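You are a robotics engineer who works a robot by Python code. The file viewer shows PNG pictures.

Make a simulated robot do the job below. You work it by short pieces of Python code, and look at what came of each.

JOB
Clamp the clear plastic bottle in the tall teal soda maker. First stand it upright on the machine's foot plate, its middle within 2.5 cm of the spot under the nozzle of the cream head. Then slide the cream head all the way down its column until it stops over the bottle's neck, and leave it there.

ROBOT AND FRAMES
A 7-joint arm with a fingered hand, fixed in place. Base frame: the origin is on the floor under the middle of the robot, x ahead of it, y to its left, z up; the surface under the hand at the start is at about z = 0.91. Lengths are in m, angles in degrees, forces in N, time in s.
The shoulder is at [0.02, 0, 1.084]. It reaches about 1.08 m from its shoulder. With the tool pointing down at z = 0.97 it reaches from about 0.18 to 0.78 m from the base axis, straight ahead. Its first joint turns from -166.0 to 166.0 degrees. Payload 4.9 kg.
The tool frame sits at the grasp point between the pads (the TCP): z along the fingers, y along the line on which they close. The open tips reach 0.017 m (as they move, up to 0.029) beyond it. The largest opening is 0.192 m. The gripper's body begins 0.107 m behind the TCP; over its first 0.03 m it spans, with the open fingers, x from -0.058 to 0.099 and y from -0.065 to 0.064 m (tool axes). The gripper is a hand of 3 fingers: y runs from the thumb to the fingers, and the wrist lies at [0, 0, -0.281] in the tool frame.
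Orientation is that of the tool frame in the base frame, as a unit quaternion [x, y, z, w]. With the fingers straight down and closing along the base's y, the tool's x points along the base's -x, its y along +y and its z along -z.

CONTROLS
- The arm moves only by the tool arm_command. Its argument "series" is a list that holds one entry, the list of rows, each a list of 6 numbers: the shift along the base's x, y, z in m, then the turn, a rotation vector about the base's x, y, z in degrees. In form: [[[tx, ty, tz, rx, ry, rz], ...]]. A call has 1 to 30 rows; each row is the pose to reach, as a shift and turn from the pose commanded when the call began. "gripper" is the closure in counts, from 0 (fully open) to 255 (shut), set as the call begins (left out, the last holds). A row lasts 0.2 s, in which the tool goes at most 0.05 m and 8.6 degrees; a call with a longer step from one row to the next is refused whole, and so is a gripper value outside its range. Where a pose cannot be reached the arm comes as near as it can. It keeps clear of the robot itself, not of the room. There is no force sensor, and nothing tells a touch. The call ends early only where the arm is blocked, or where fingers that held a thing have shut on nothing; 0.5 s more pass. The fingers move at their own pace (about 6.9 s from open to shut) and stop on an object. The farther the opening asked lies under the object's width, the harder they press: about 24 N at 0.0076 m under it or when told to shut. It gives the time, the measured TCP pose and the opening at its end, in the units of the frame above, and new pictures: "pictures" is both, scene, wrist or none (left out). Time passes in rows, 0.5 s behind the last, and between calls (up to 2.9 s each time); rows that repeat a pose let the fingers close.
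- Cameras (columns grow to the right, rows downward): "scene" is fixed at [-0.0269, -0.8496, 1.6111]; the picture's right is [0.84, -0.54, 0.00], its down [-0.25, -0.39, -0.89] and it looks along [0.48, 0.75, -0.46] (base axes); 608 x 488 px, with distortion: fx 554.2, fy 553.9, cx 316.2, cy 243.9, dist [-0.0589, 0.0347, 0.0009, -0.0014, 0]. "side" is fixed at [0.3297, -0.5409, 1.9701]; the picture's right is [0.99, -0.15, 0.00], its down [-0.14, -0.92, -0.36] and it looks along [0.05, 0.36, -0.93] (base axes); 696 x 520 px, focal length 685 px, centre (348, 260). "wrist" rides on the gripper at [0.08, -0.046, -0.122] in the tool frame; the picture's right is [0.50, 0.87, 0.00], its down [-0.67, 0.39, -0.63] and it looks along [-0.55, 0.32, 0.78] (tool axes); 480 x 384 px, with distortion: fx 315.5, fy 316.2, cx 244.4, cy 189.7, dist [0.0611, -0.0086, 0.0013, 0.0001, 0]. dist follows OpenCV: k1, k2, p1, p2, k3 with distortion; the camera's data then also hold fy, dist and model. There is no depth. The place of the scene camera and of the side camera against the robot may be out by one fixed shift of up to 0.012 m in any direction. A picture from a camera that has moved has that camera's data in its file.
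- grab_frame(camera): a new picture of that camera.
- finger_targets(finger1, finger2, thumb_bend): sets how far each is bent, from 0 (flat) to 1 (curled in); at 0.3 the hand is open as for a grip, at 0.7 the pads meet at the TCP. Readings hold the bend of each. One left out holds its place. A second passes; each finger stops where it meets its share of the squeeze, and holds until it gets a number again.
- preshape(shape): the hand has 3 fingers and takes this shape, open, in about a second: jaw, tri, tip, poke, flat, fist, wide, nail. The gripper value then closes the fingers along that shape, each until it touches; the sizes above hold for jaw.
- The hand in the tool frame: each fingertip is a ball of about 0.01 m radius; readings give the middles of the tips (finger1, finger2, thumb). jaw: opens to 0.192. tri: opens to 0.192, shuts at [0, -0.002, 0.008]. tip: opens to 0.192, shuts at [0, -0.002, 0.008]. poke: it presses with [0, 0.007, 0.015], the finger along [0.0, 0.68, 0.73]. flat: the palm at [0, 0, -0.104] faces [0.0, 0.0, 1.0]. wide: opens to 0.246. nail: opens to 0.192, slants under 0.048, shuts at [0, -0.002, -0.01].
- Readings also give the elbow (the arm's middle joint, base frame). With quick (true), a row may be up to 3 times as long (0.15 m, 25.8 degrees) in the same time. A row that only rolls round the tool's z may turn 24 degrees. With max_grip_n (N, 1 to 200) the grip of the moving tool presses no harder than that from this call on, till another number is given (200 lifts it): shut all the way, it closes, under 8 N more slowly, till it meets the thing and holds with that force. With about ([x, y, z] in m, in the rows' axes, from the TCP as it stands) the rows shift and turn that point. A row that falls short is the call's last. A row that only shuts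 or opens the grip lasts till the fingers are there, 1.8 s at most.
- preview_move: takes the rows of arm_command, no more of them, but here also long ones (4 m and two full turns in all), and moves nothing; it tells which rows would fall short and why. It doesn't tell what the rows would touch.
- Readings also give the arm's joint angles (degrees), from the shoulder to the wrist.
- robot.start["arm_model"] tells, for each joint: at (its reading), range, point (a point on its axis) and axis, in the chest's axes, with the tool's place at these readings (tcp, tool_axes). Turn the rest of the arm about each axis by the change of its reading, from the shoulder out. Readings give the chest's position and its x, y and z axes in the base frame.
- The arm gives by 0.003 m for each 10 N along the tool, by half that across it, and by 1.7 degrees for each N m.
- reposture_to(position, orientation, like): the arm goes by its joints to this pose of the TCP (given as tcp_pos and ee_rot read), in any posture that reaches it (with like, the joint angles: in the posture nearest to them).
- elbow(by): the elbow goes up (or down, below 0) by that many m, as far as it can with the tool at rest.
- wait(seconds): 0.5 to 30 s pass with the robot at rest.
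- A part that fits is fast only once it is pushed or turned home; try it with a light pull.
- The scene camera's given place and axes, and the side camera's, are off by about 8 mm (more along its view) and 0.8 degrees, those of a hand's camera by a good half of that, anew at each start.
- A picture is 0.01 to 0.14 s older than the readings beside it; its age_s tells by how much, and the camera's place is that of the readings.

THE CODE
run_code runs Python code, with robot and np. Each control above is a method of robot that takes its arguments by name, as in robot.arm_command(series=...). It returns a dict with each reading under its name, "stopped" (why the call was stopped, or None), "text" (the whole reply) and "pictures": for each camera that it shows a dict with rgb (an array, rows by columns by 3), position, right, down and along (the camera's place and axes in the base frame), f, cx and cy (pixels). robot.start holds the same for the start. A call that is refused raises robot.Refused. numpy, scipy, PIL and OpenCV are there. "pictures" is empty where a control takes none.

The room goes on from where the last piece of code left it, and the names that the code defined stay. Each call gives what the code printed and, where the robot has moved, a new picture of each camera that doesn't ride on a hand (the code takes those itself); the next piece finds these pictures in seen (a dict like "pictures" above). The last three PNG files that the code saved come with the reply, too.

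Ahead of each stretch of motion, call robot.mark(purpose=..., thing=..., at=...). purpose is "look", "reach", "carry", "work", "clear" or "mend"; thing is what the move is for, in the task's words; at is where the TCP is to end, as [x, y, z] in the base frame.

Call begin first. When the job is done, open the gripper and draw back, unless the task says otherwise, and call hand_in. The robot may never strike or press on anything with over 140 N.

Request:
begin()

```text
The code runs in /workdir/runs/start0.
clock: 0.0
tcp_pos: [0.4221, -0.1943, 1.357]
ee_rot: [0.0, 1.0, 0.0, 0.0]
opening: 0.1919
shape: jaw
bend: [0.3, 0.3, 0.3]
fingertips: [[0.0903, 0.0531, 0.0076], [-0.0906, 0.0532, 0.0075], [-0.0001, -0.106, 0.0085]]
joint angles: [16.9, 10.9, -13.7, 70.7, 0.0, 112.0, -106.9]
elbow: [0.0838, -0.0211, 1.4417]
chest position: [0.0006, 0.0001, 1.0843]
chest axes: [[1.0, 0.0, 0.0], [0.0, 1.0, 0.0], [0.0, 0.0, 1.0]]
at 0 s; pictures: scene, side
```

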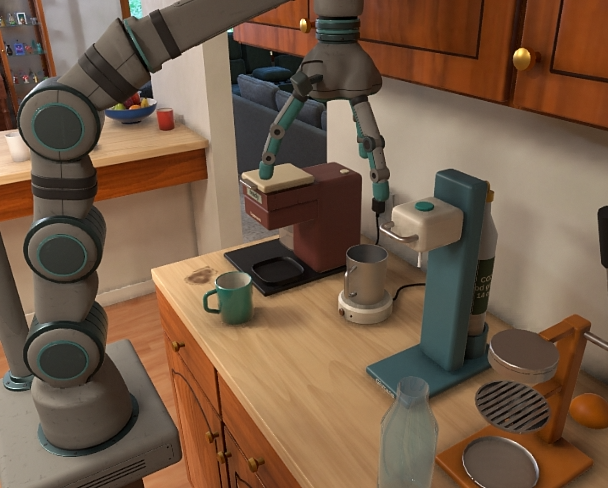

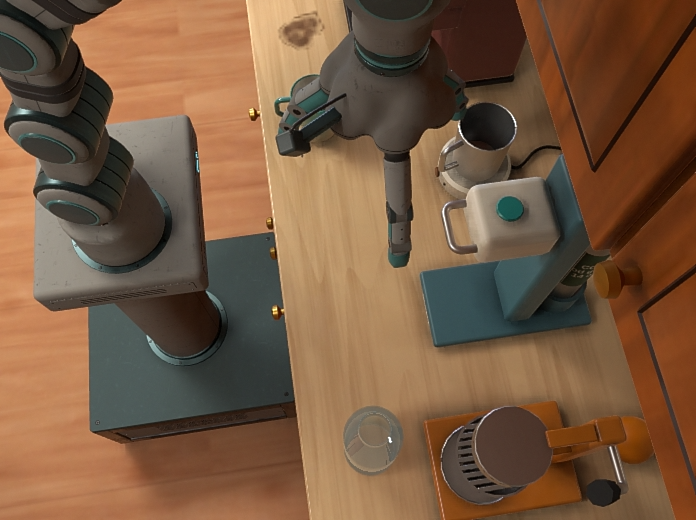

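```python
from PIL import Image
import cv2, json
s=robot.start
print({k:(v if k not in('pictures',) else None) for k,v in s.items() if k!='text'})
P={}
for c in ['scene','side','wrist']:
    r=robot.grab_frame(camera=c)
    p=r['pictures'][c]; P[c]=p
    print(c,{k:v for k,v in p.items() if k!='rgb'})
    Image.fromarray(p['rgb']).resize((p['rgb'].shape[1]*2,p['rgb'].shape[0]*2),Image.LANCZOS).save(c+'0.png')
```

```text
{'stopped': None, 'clock': 0.0, 'tcp_pos': [0.4221, -0.1943, 1.357], 'ee_rot': [0.0, 1.0, 0.0, 0.0], 'opening': 0.1919, 'shape': 'jaw', 'bend': [0.3, 0.3, 0.3], 'fingertips': [[0.0903, 0.0531, 0.0076], [-0.0906, 0.0532, 0.0075], [-0.0001, -0.106, 0.0085]], 'joint angles': [16.9, 10.9, -13.7, 70.7, 0.0, 112.0, -106.9], 'elbow': [0.0838, -0.0211, 1.4417], 'chest position': [0.0006, 0.0001, 1.0843], 'chest axes': [[1.0, 0.0, 0.0], [0.0, 1.0, 0.0], [0.0, 0.0, 1.0]], 'pictures': None, 'arm_model': {'at': [16.85, 10.94, -13.69, 70.7, -0.01, 112.05, -106.85], 'range': [[-164.0, 164.0], [-84.0, 118.0], [-26.0, 95.0], [2.0, 147.0], [-164.0, 164.0], [-115.0, 115.0], [-172.0, 172.0]], 'point': [[0.02, 0.0, -0.1732], [0.02, 0.0, 0.0002], [0.0528, -0.01, 0.1778], [0.0824, -0.0189, 0.3604], [0.1877, -0.0508, 0.4477], [0.422, -0.1931, 0.5552], [0.422, -0.1931, 0.4852]], 'axis': [[0.0, 0.0, -1.0], [0.2899, 0.9571, 0.0], [0.2899, 0.9571, 0.0], [0.2899, 0.9571, 0.0], [0.8871, -0.2687, 0.3754], [0.2899, 0.957, -0.0001], [0.0, -0.0001, -1.0]], 'slides': [False, False, False, False, False, False, False], 'tcp': [0.422, -0.1931, 0.2741], 'tool_axes': [[-1.0, 0.0, 0.0], [0.0, 1.0, -0.0001], [0.0, -0.0001, -1.0]]}}
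scene {'position': array([-0.0269, -0.8496,  1.6111]), 'right': array([ 0.8423, -0.539 ,  0.    ]), 'down': array([-0.2474, -0.3866, -0.8885]), 'along': array([ 0.4789,  0.7484, -0.4589]), 'f': 554.2, 'cx': 316.2, 'cy': 243.9, 'fy': 553.9, 'dist': array([-0.0589,  0.0347,  0.0009, -0.0014,  0.    ]), 'model': 'radial', 'age_s': 0.028}
side {'position': array([ 0.3297, -0.5409,  1.9701]), 'right': array([ 0.9892, -0.1468,  0.    ]), 'down': array([-0.1369, -0.922 , -0.3623]), 'along': array([ 0.0532,  0.3583, -0.9321]), 'f': 684.7, 'cx': 348.0, 'cy': 260.0, 'age_s': 0.025}
wrist {'position': array([ 0.3432, -0.2387,  1.4816]), 'right': array([-0.5007,  0.8656, -0.0017]), 'down': array([0.6702, 0.3889, 0.6321]), 'along': array([ 0.5478,  0.3154, -0.7749]), 'f': 315.5, 'cx': 244.4, 'cy': 189.7, 'fy': 316.2, 'dist': array([ 0.0611, -0.0086,  0.0013,  0.0001,  0.    ]), 'model': 'radial', 'age_s': 0.048}
at 0 s; pictures: scene0.png, side0.png, wrist0.png
```

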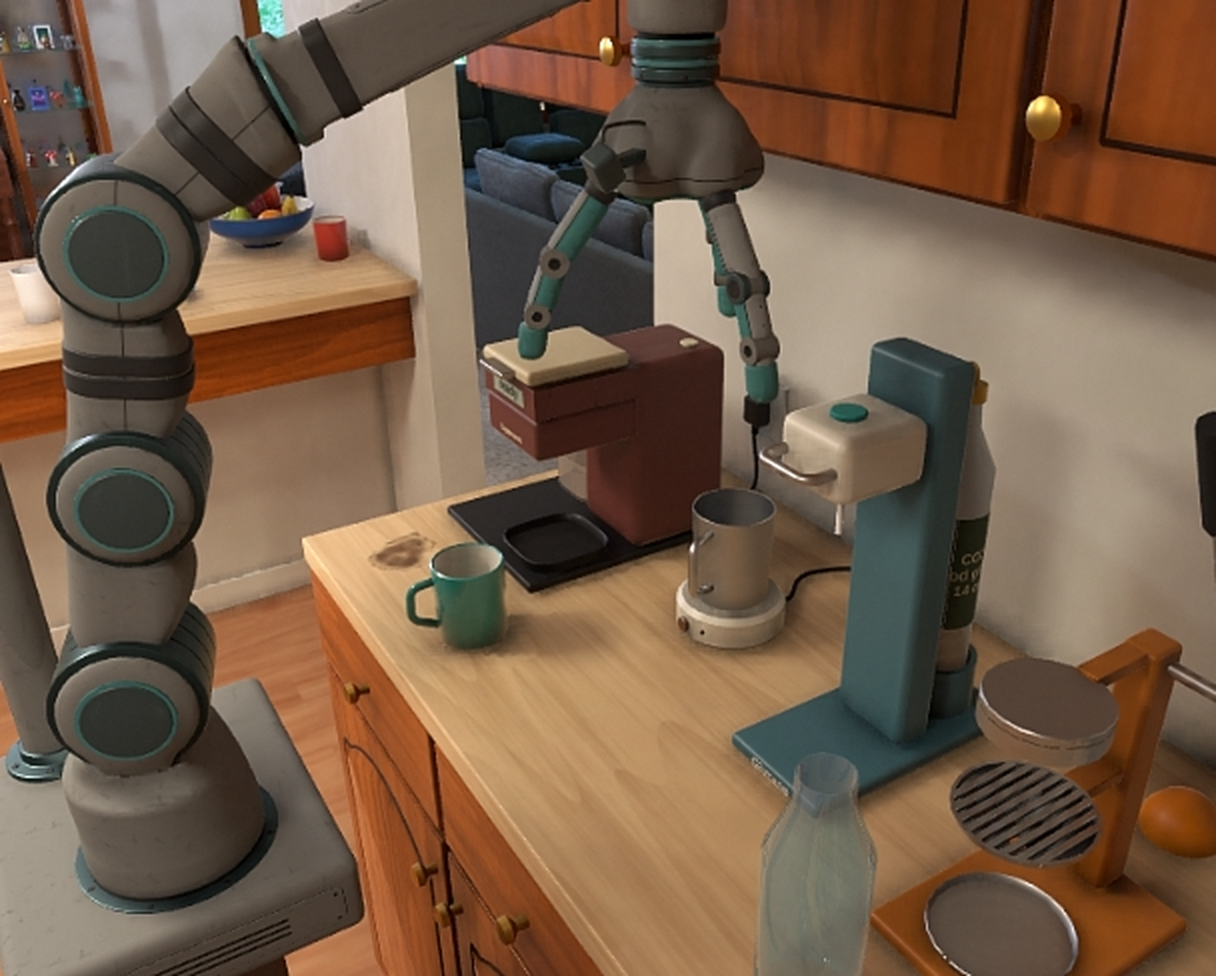

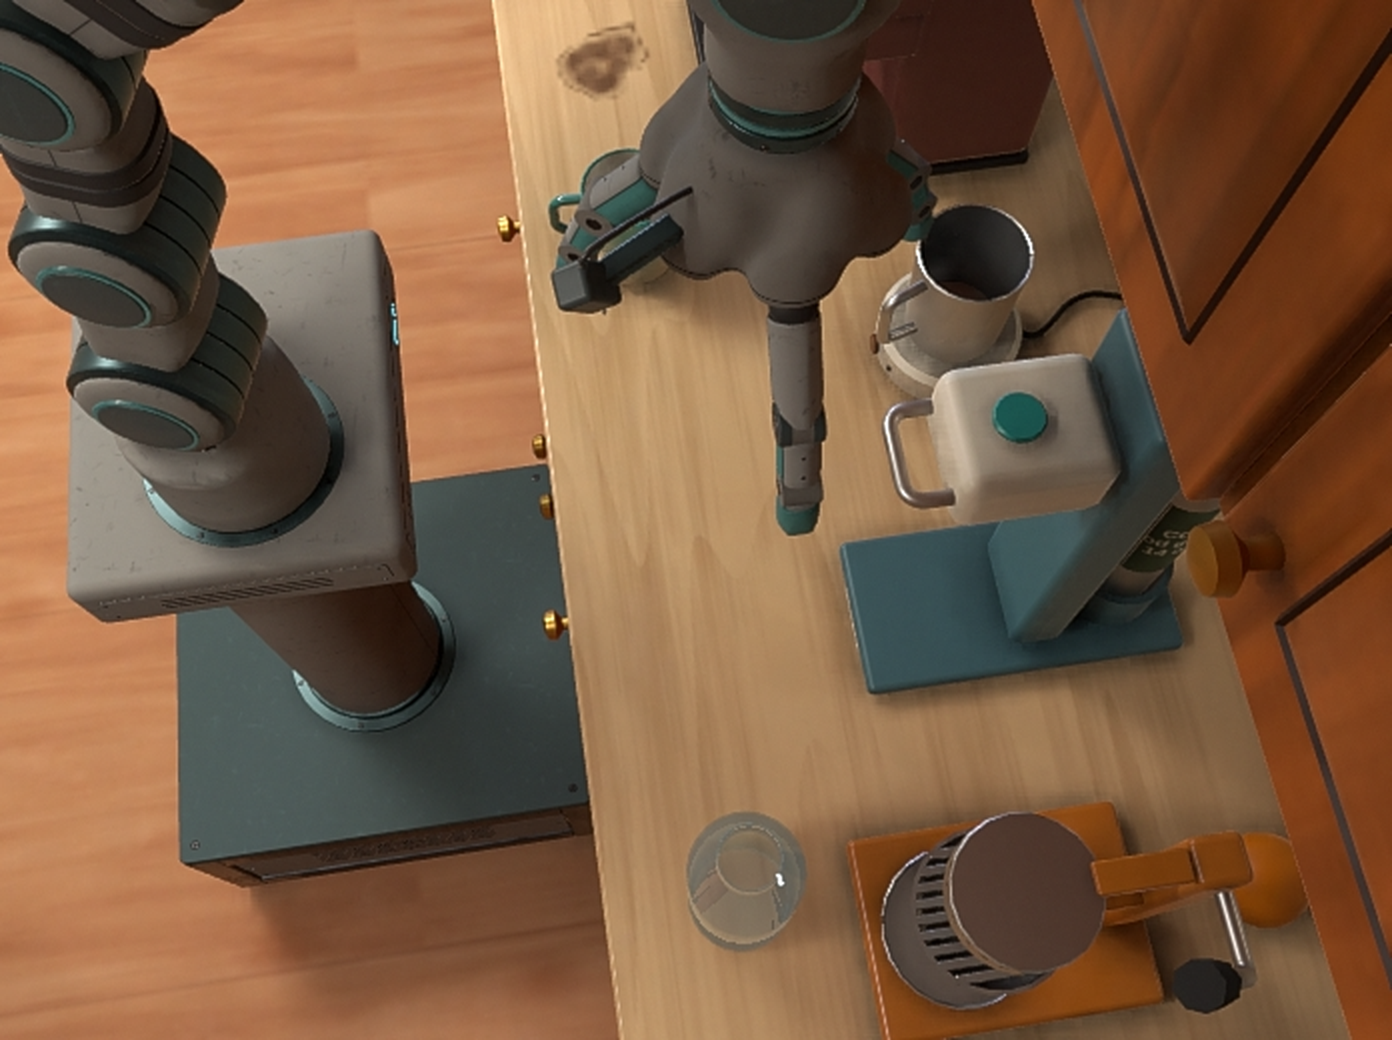

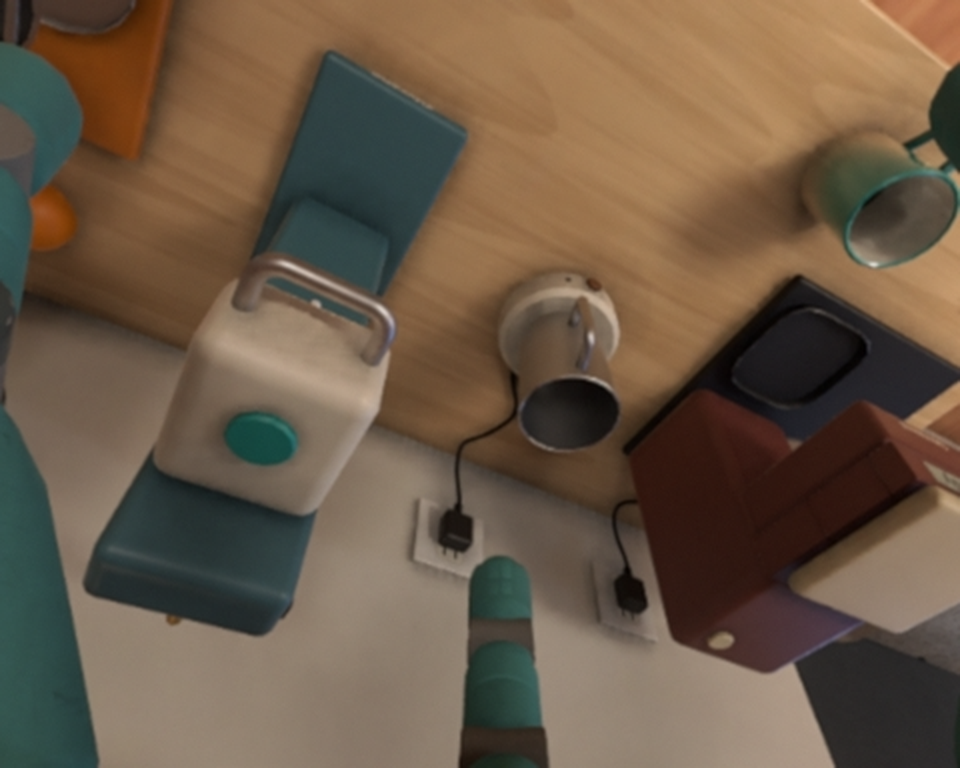

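```python
from PIL import ImageDraw
from scipy.spatial.transform import Rotation as Rot
def KD(p):
    K=np.array([[p['f'],0,p['cx']],[0,p.get('fy',p['f']),p['cy']],[0,0,1.]])
    return K,np.array(p.get('dist',np.zeros(5)),float)
def ray(p,uv):
    K,D=KD(p)
    x=cv2.undistortPoints(np.array([[uv]],float),K,D)[0,0]
    d=p['right']*x[0]+p['down']*x[1]+p['along']
    return np.array(p['position']),d/np.linalg.norm(d)
def proj(p,X):
    K,D=KD(p)
    X=np.atleast_2d(X)-p['position']
    Xc=np.stack([X@p['right'],X@p['down'],X@p['along']],1)
    return cv2.projectPoints(Xc.astype(float),np.zeros(3),np.zeros(3),K,D)[0][:,0]
def tri(*obs):
    A=np.zeros((3,3));b=np.zeros(3);rs=[]
    for p,uv in obs:
        o,d=ray(p,uv);M=np.eye(3)-np.outer(d,d);A+=M;b+=M@o;rs.append((M,o))
    X=np.linalg.solve(A,b)
    return X.round(4),[round(float(np.linalg.norm(M@(X-o))),4) for M,o in rs]
def atz(p,uv,z):
    o,d=ray(p,uv);return (o+d*(z-o[2])/d[2]).round(4)
def crop(p,box,sc,name,step=10,pts=None):
    im=Image.fromarray(p['rgb']).crop(box).resize(((box[2]-box[0])*sc,(box[3]-box[1])*sc),Image.BICUBIC)
    d=ImageDraw.Draw(im)
    for u in range((box[0]//step+1)*step,box[2],step):
        x=(u-box[0]+.5)*sc; d.line([x,0,x,8],fill='yellow'); d.text((x+2,8),str(u),fill='yellow')
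    for v in range((box[1]//step+1)*step,box[3],step):
        y=(v-box[1]+.5)*sc; d.line([0,y,8,y],fill='yellow'); d.text((10,y-5),str(v),fill='yellow')
    for u in range((box[0]//step+1)*step,box[2],step):
        for v in range((box[1]//step+1)*step,box[3],step):
            x=(u-box[0]+.5)*sc;y=(v-box[1]+.5)*sc; d.point([(x,y)],fill='yellow')
    if pts is not None:
        for q in pts:
            x=(q[0]-box[0]+.5)*sc;y=(q[1]-box[1]+.5)*sc; d.ellipse([x-1.5,y-1.5,x+1.5,y+1.5],fill='red')
    im.save(name)
crop(P['scene'],(350,160,510,300),7,'a.png')
crop(P['scene'],(350,330,510,488),7,'b.png')
crop(P['side'],(410,150,620,360),6,'c.png')
```

```text
at 0 s; pictures: a.png, b.png, c.png
```

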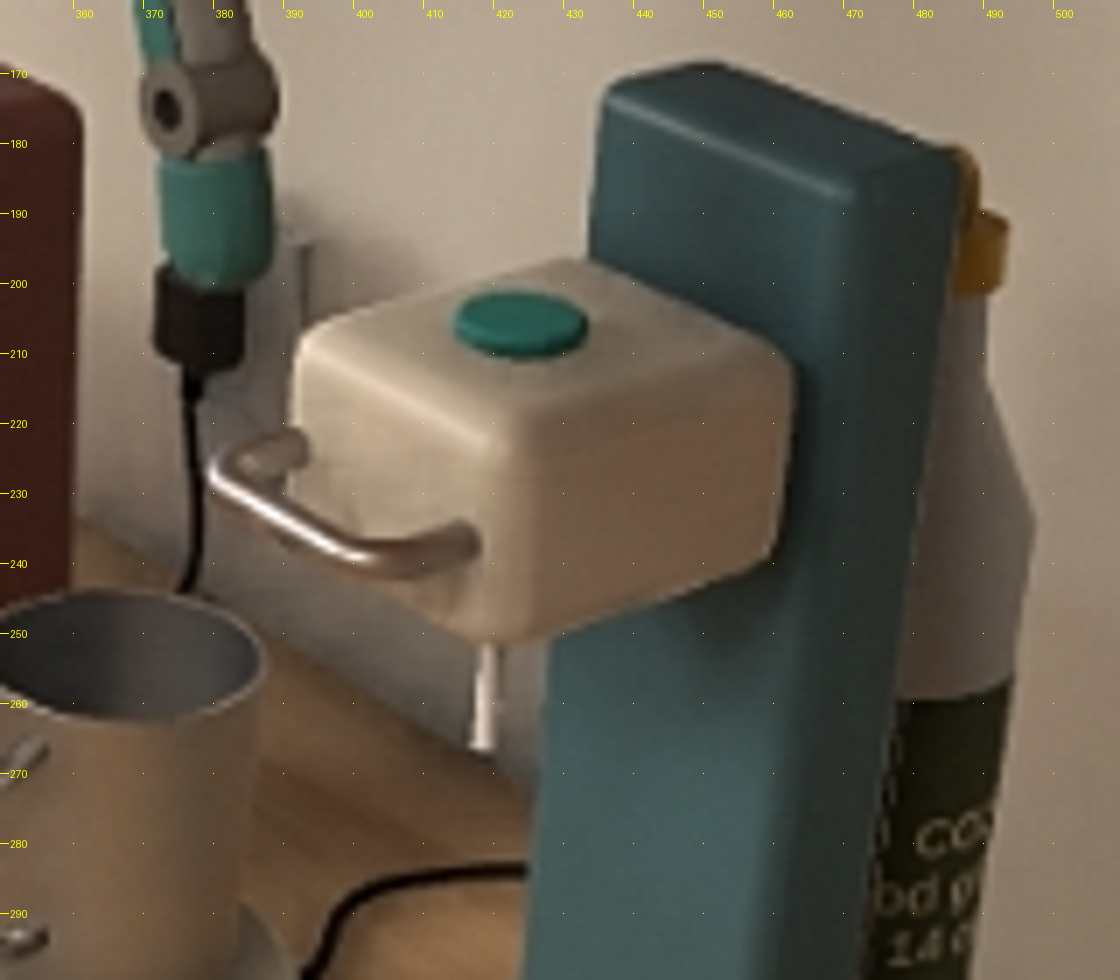

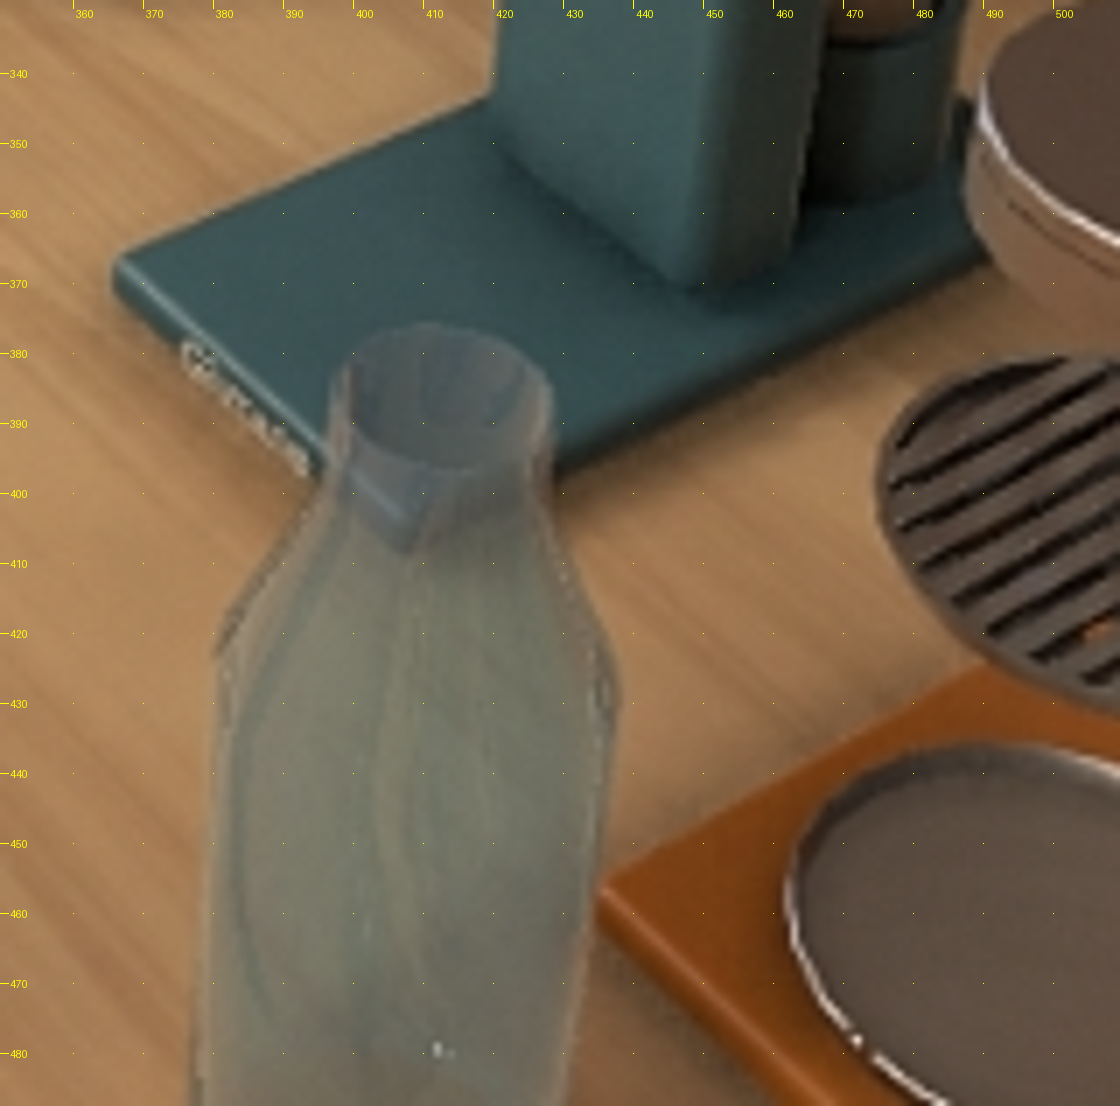

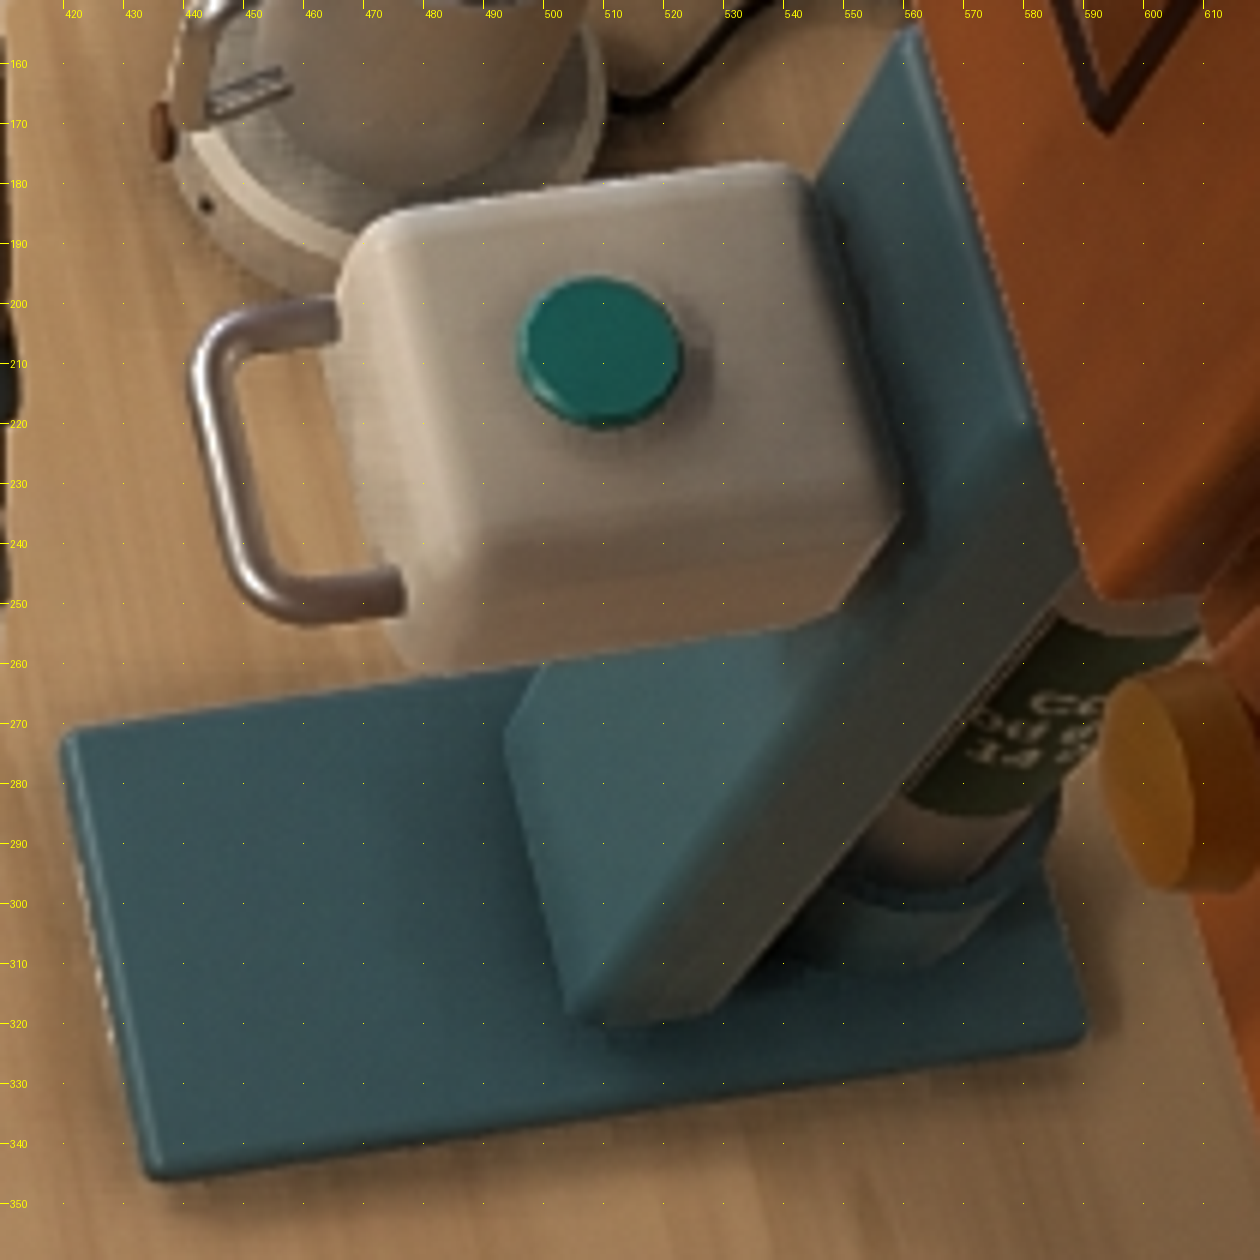

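```python
crop(P['wrist'],(30,10,260,330),4,'a.png')
crop(P['side'],(330,390,440,490),10,'b.png')
crop(P['scene'],(240,60,410,220),7,'c.png')
```

```text
at 0 s; pictures: a.png, b.png, c.png
```

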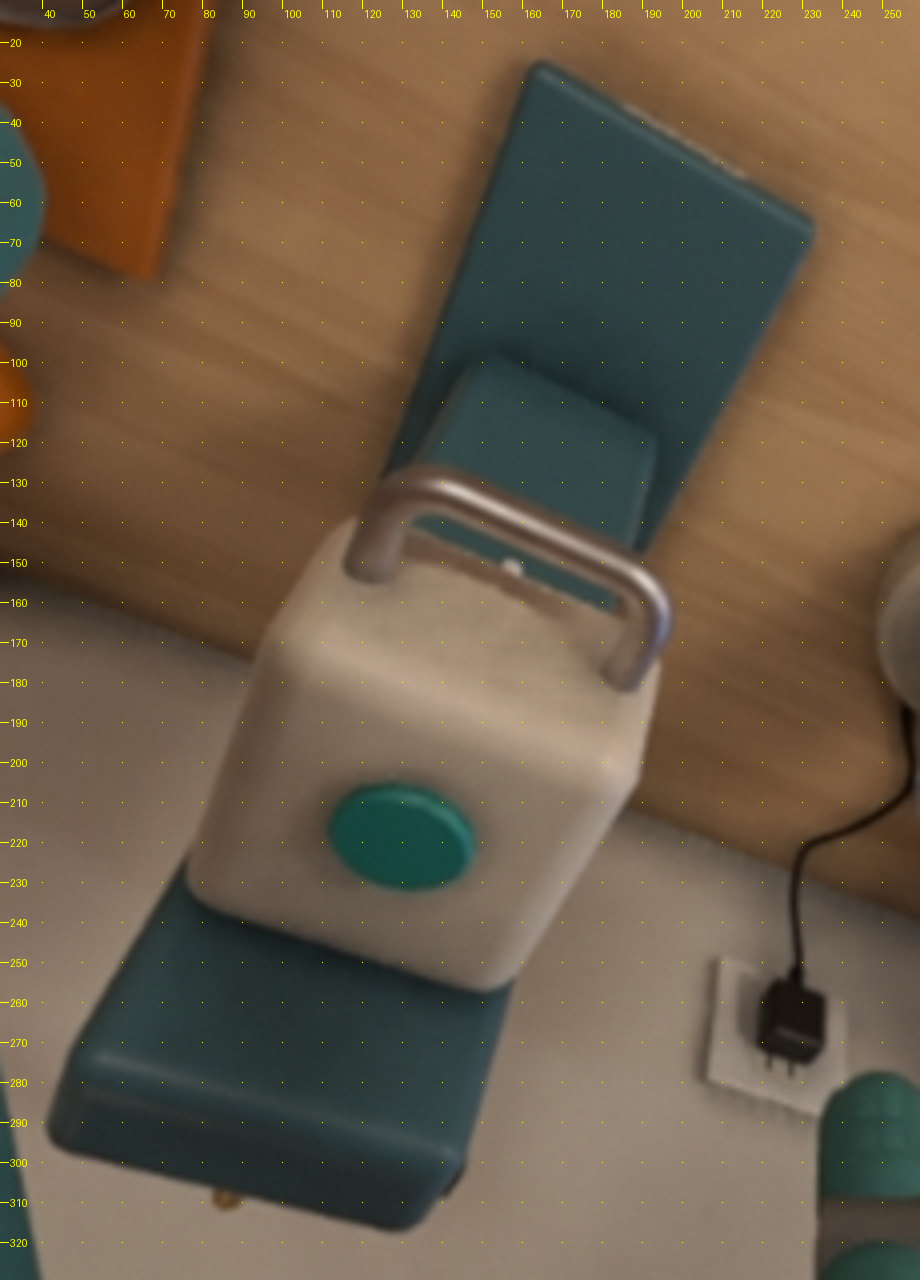

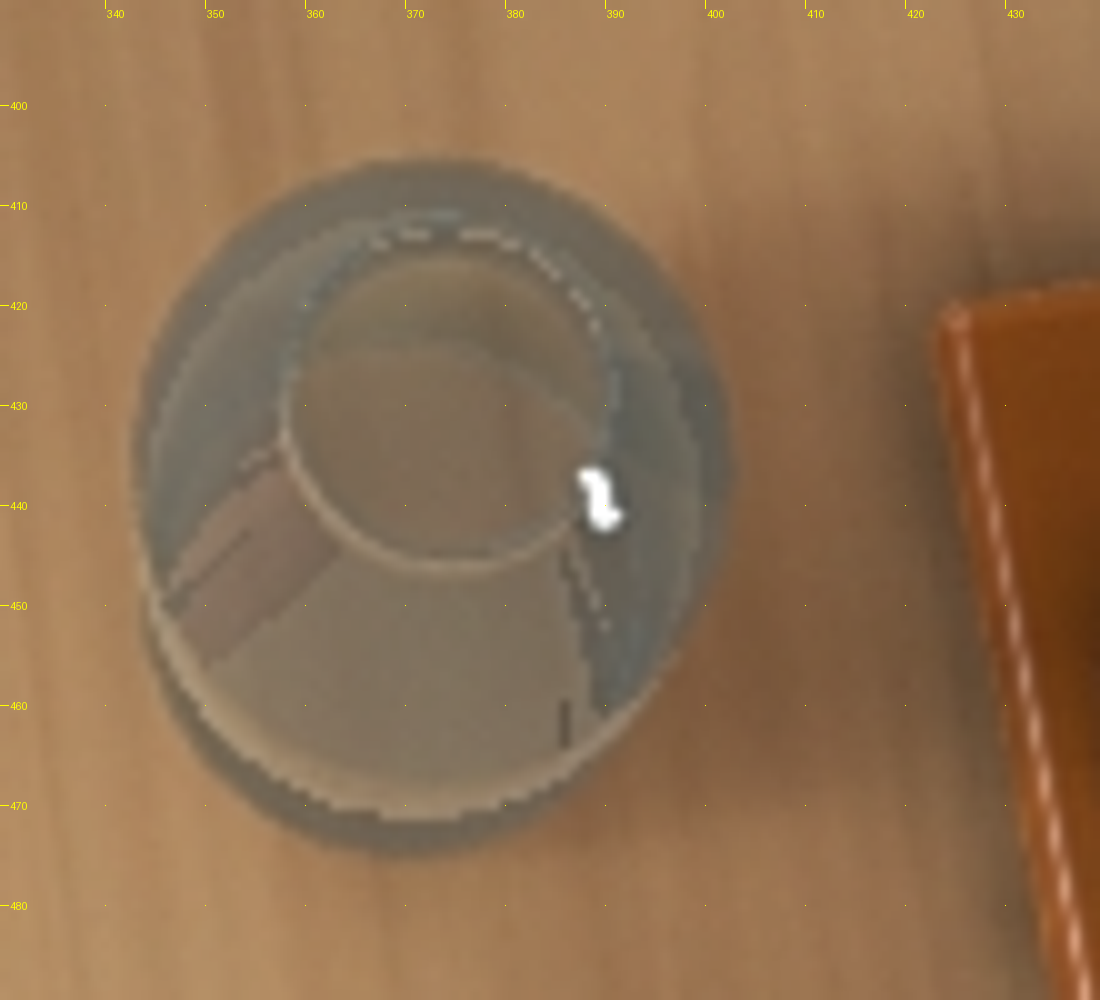

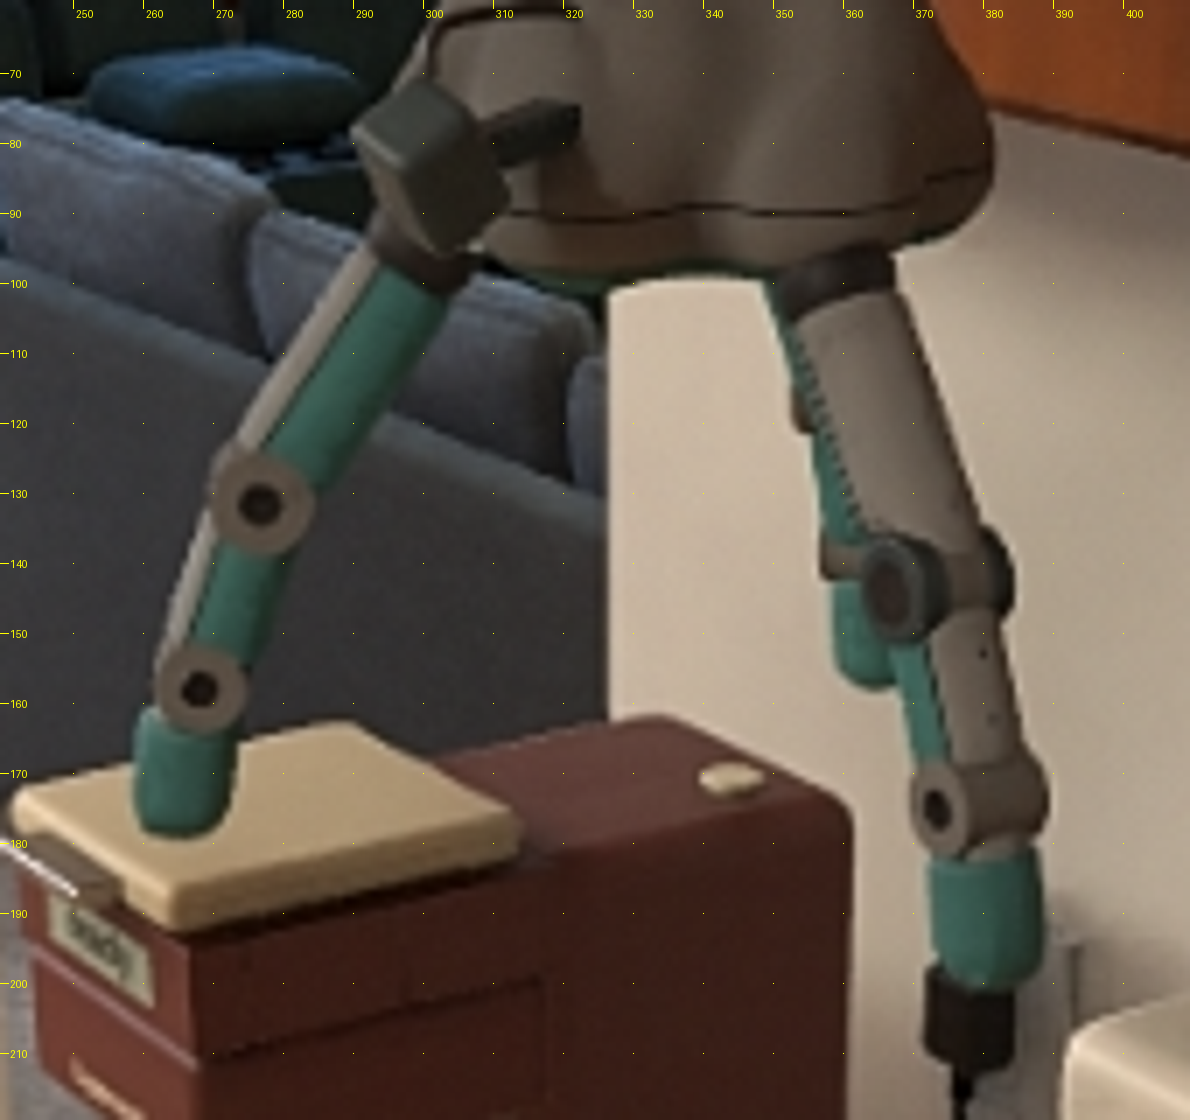

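```python
S,D_,W=P['scene'],P['side'],P['wrist']
print('button',tri((S,(424,205.2)),(D_,(509.8,207.7))),tri((S,(424,205.2)),(D_,(509.8,207.7)),(W,(129.3,219.7))))
print('nozzle tip',tri((S,(418.3,266)),(W,(157.3,151.5))))
print('plate FL',tri((S,(366,367)),(D_,(420.5,272))),tri((S,(366,367)),(D_,(420.5,272)),(W,(232.5,66.5))))
print('plate FR',tri((S,(407.5,405)),(D_,(434.5,345))),tri((S,(407.5,405)),(D_,(434.5,345)),(W,(164,26.5))))
print('neck',tri((S,(412.5,386)),(D_,(374.5,429.7))))
print('orange corner',tri((S,(435.5,456)),(D_,(425,421))))
R0=Rot.from_quat(s['ee_rot']).as_matrix()
tips=np.array(s['tcp_pos'])+np.array(s['fingertips'])@R0.T
print(tips)
for c in P: print(c,proj(P[c],tips))
crop(S,(240,60,410,220),6,'a.png',pts=proj(S,tips))
crop(D_,(260,20,480,280),4,'b.png',pts=proj(D_,tips))
crop(W,(0,0,480,384),2,'c.png',step=40,pts=proj(W,tips))
```

```text
button (array([ 0.5712, -0.2326,  1.2498]), [0.0072, 0.0072]) (array([ 0.5755, -0.2306,  1.2553]), [0.0093, 0.0105, 0.0129])
nozzle tip (array([ 0.5933, -0.2246,  1.1242]), [0.0035, 0.0035])
plate FL (array([ 0.5138, -0.1726,  0.8938]), [0.0084, 0.0084]) (array([ 0.5194, -0.1651,  0.8851]), [0.0087, 0.01, 0.0052])
plate FR (array([ 0.5124, -0.2992,  0.8948]), [0.0082, 0.0082]) (array([ 0.5183, -0.2944,  0.8877]), [0.0074, 0.0105, 0.0056])
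neck (array([ 0.3816, -0.4399,  1.1076]), [0.005, 0.005])
orange corner (array([ 0.474 , -0.4144,  0.8953]), [0.0072, 0.0072])
[[ 0.3318 -0.1412  1.3494]
 [ 0.5127 -0.1411  1.3495]
 [ 0.4222 -0.3003  1.3485]]
scene [[262.55270438 156.43707189]
 [360.3221671  137.59474558]
 [377.06654627 177.17940129]]
side [[294.31634261 123.48156911]
 [462.51490517 101.96434302]
 [405.3689063  250.51276993]]
wrist [[477.16092015  52.37976417]
 [244.17596572 285.54982621]
 [  5.41606609  47.42993667]]
at 0 s; pictures: a.png, b.png, c.png
```

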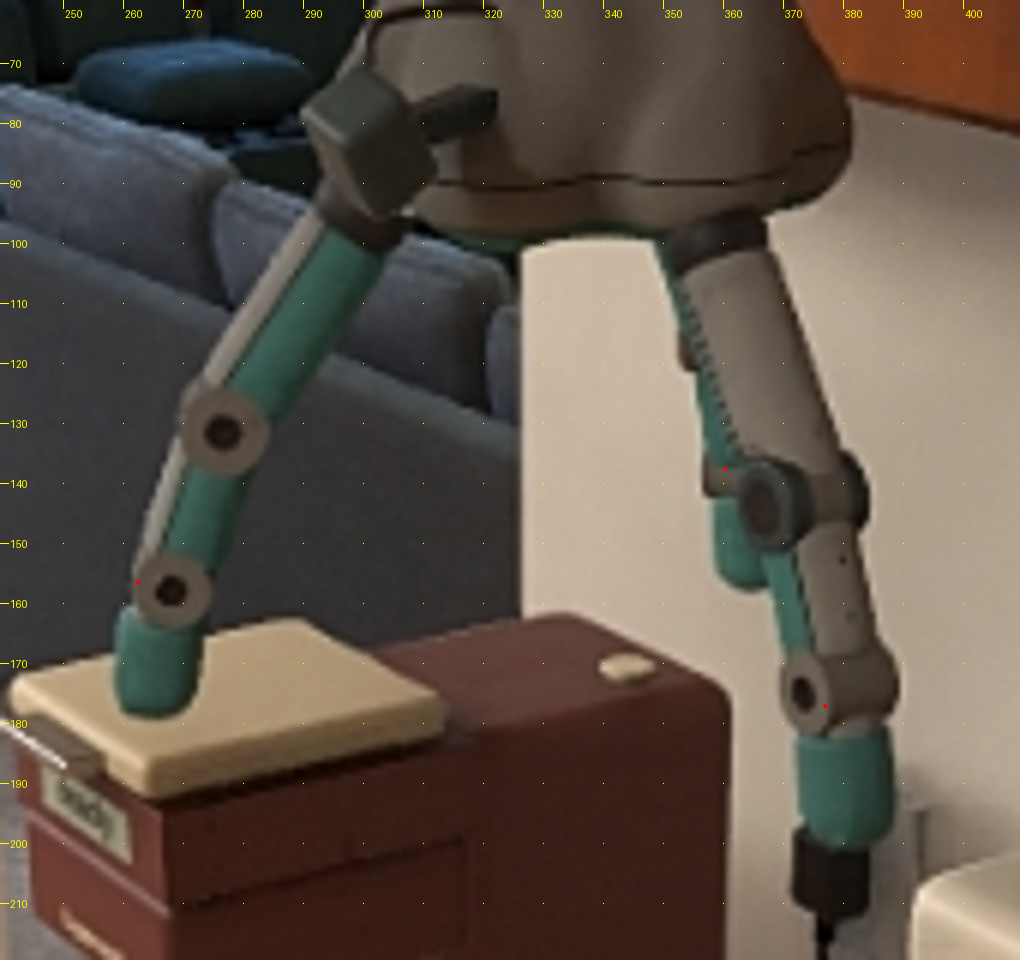

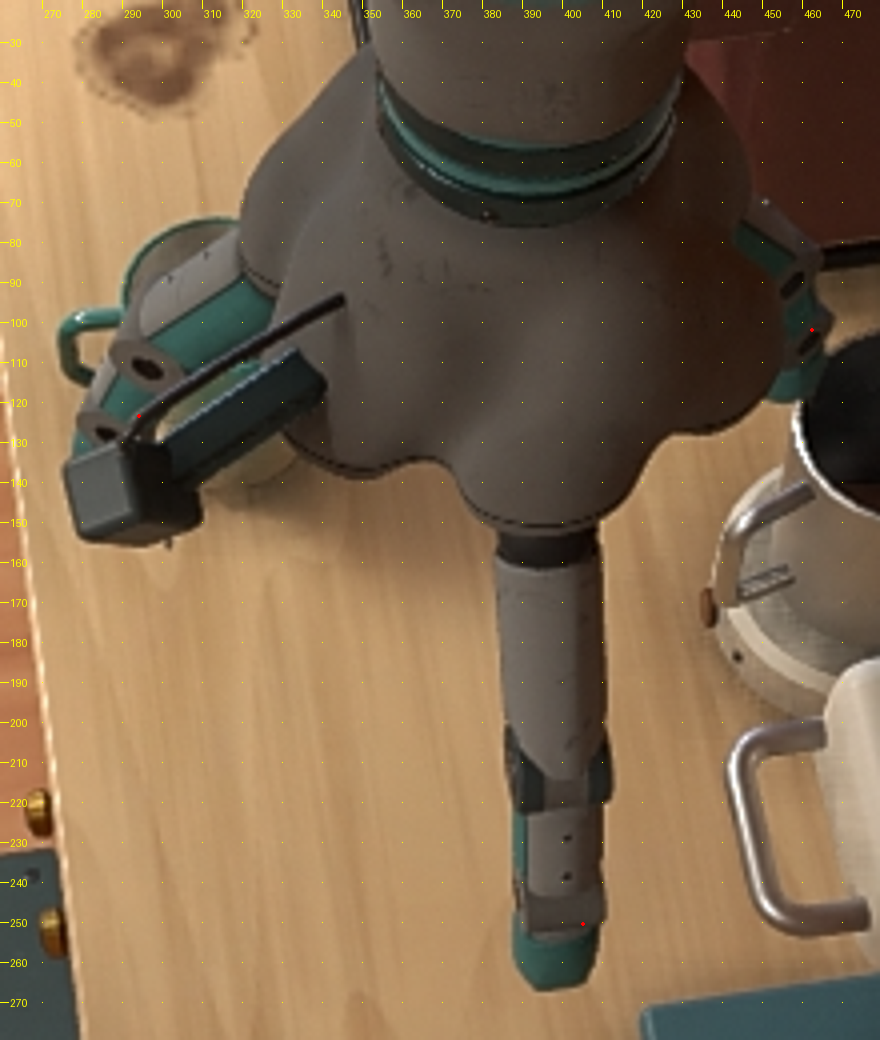

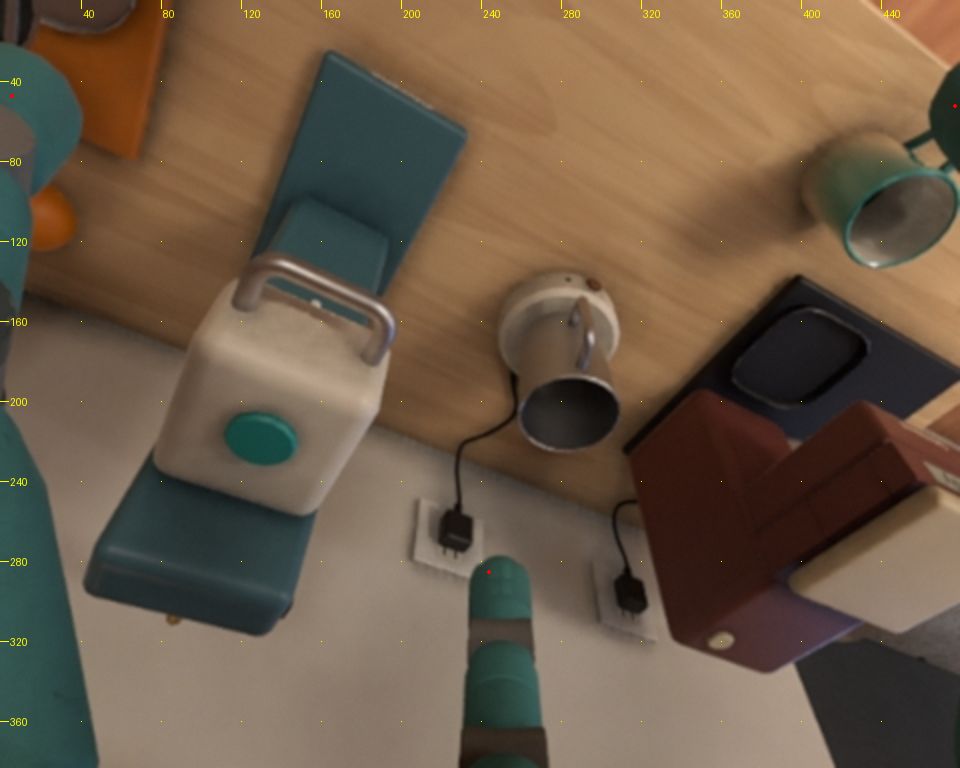

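```python
crop(S,(0,80,200,488),3,'a.png',step=20)
crop(D_,(0,0,230,330),4,'b.png',step=20)
crop(S,(140,220,410,488),4,'c.png',step=20)
```

```text
at 0 s; pictures: a.png, b.png, c.png
```

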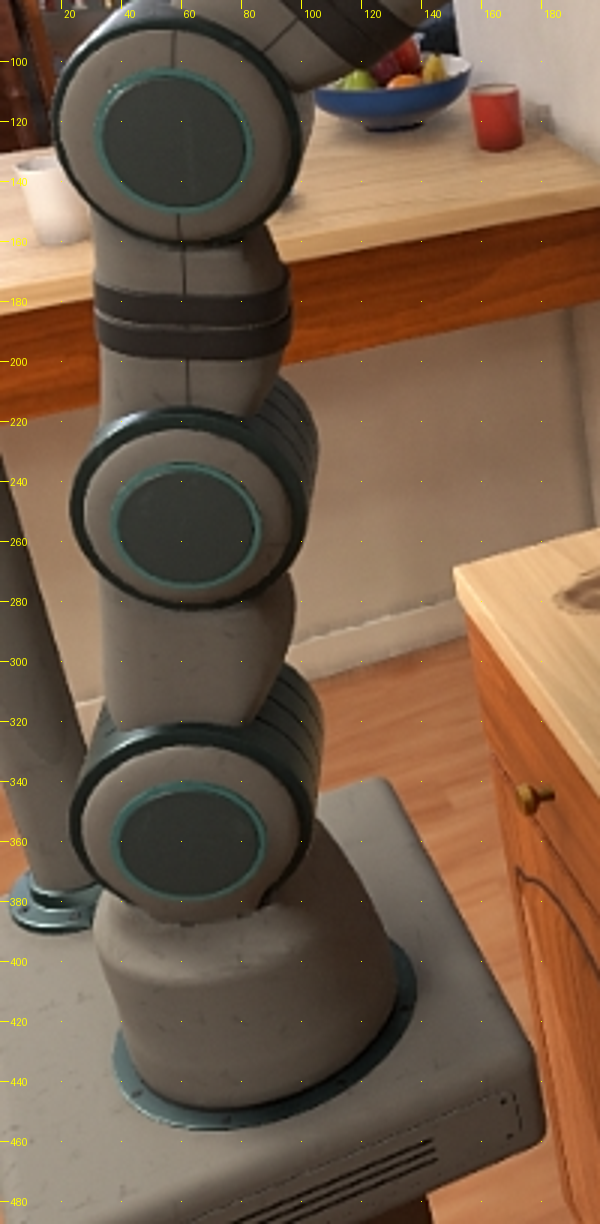

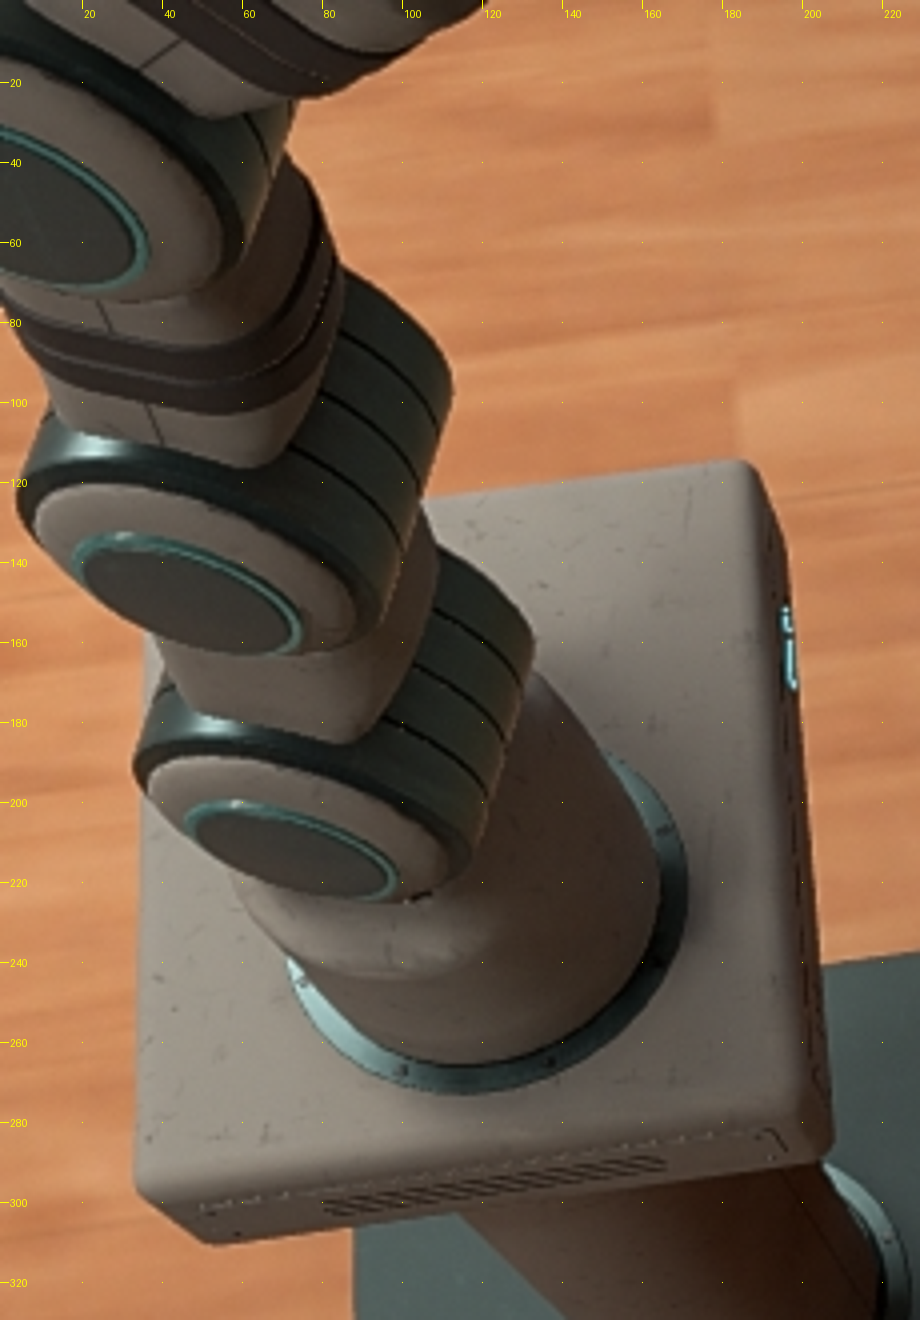

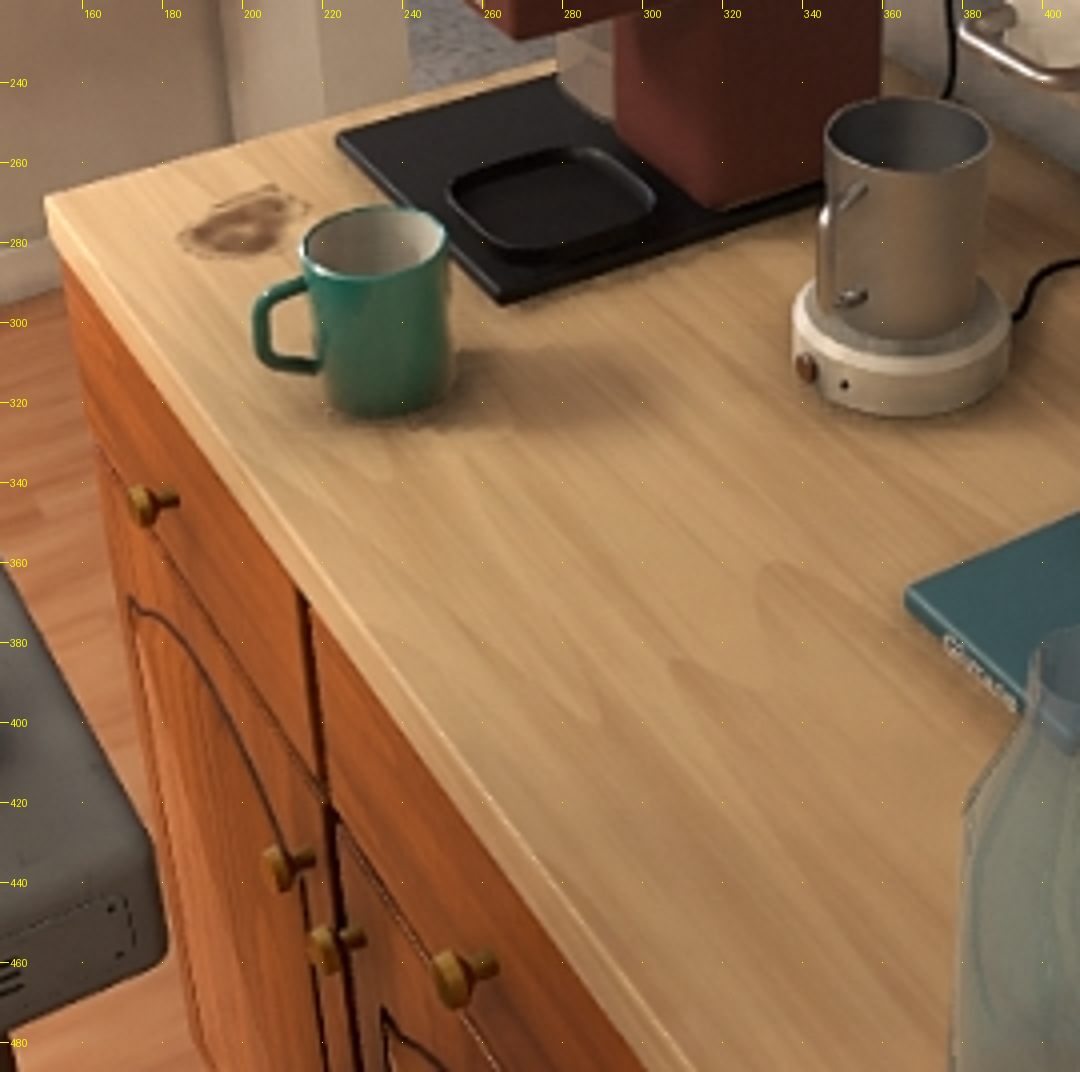

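```python
crop(D_,(235,0,575,335),4,'a.png',step=20)
crop(W,(230,0,480,350),4,'b.png',step=20)
crop(S,(280,0,608,250),4,'c.png',step=20)
```

```text
at 0 s; pictures: a.png, b.png, c.png
```

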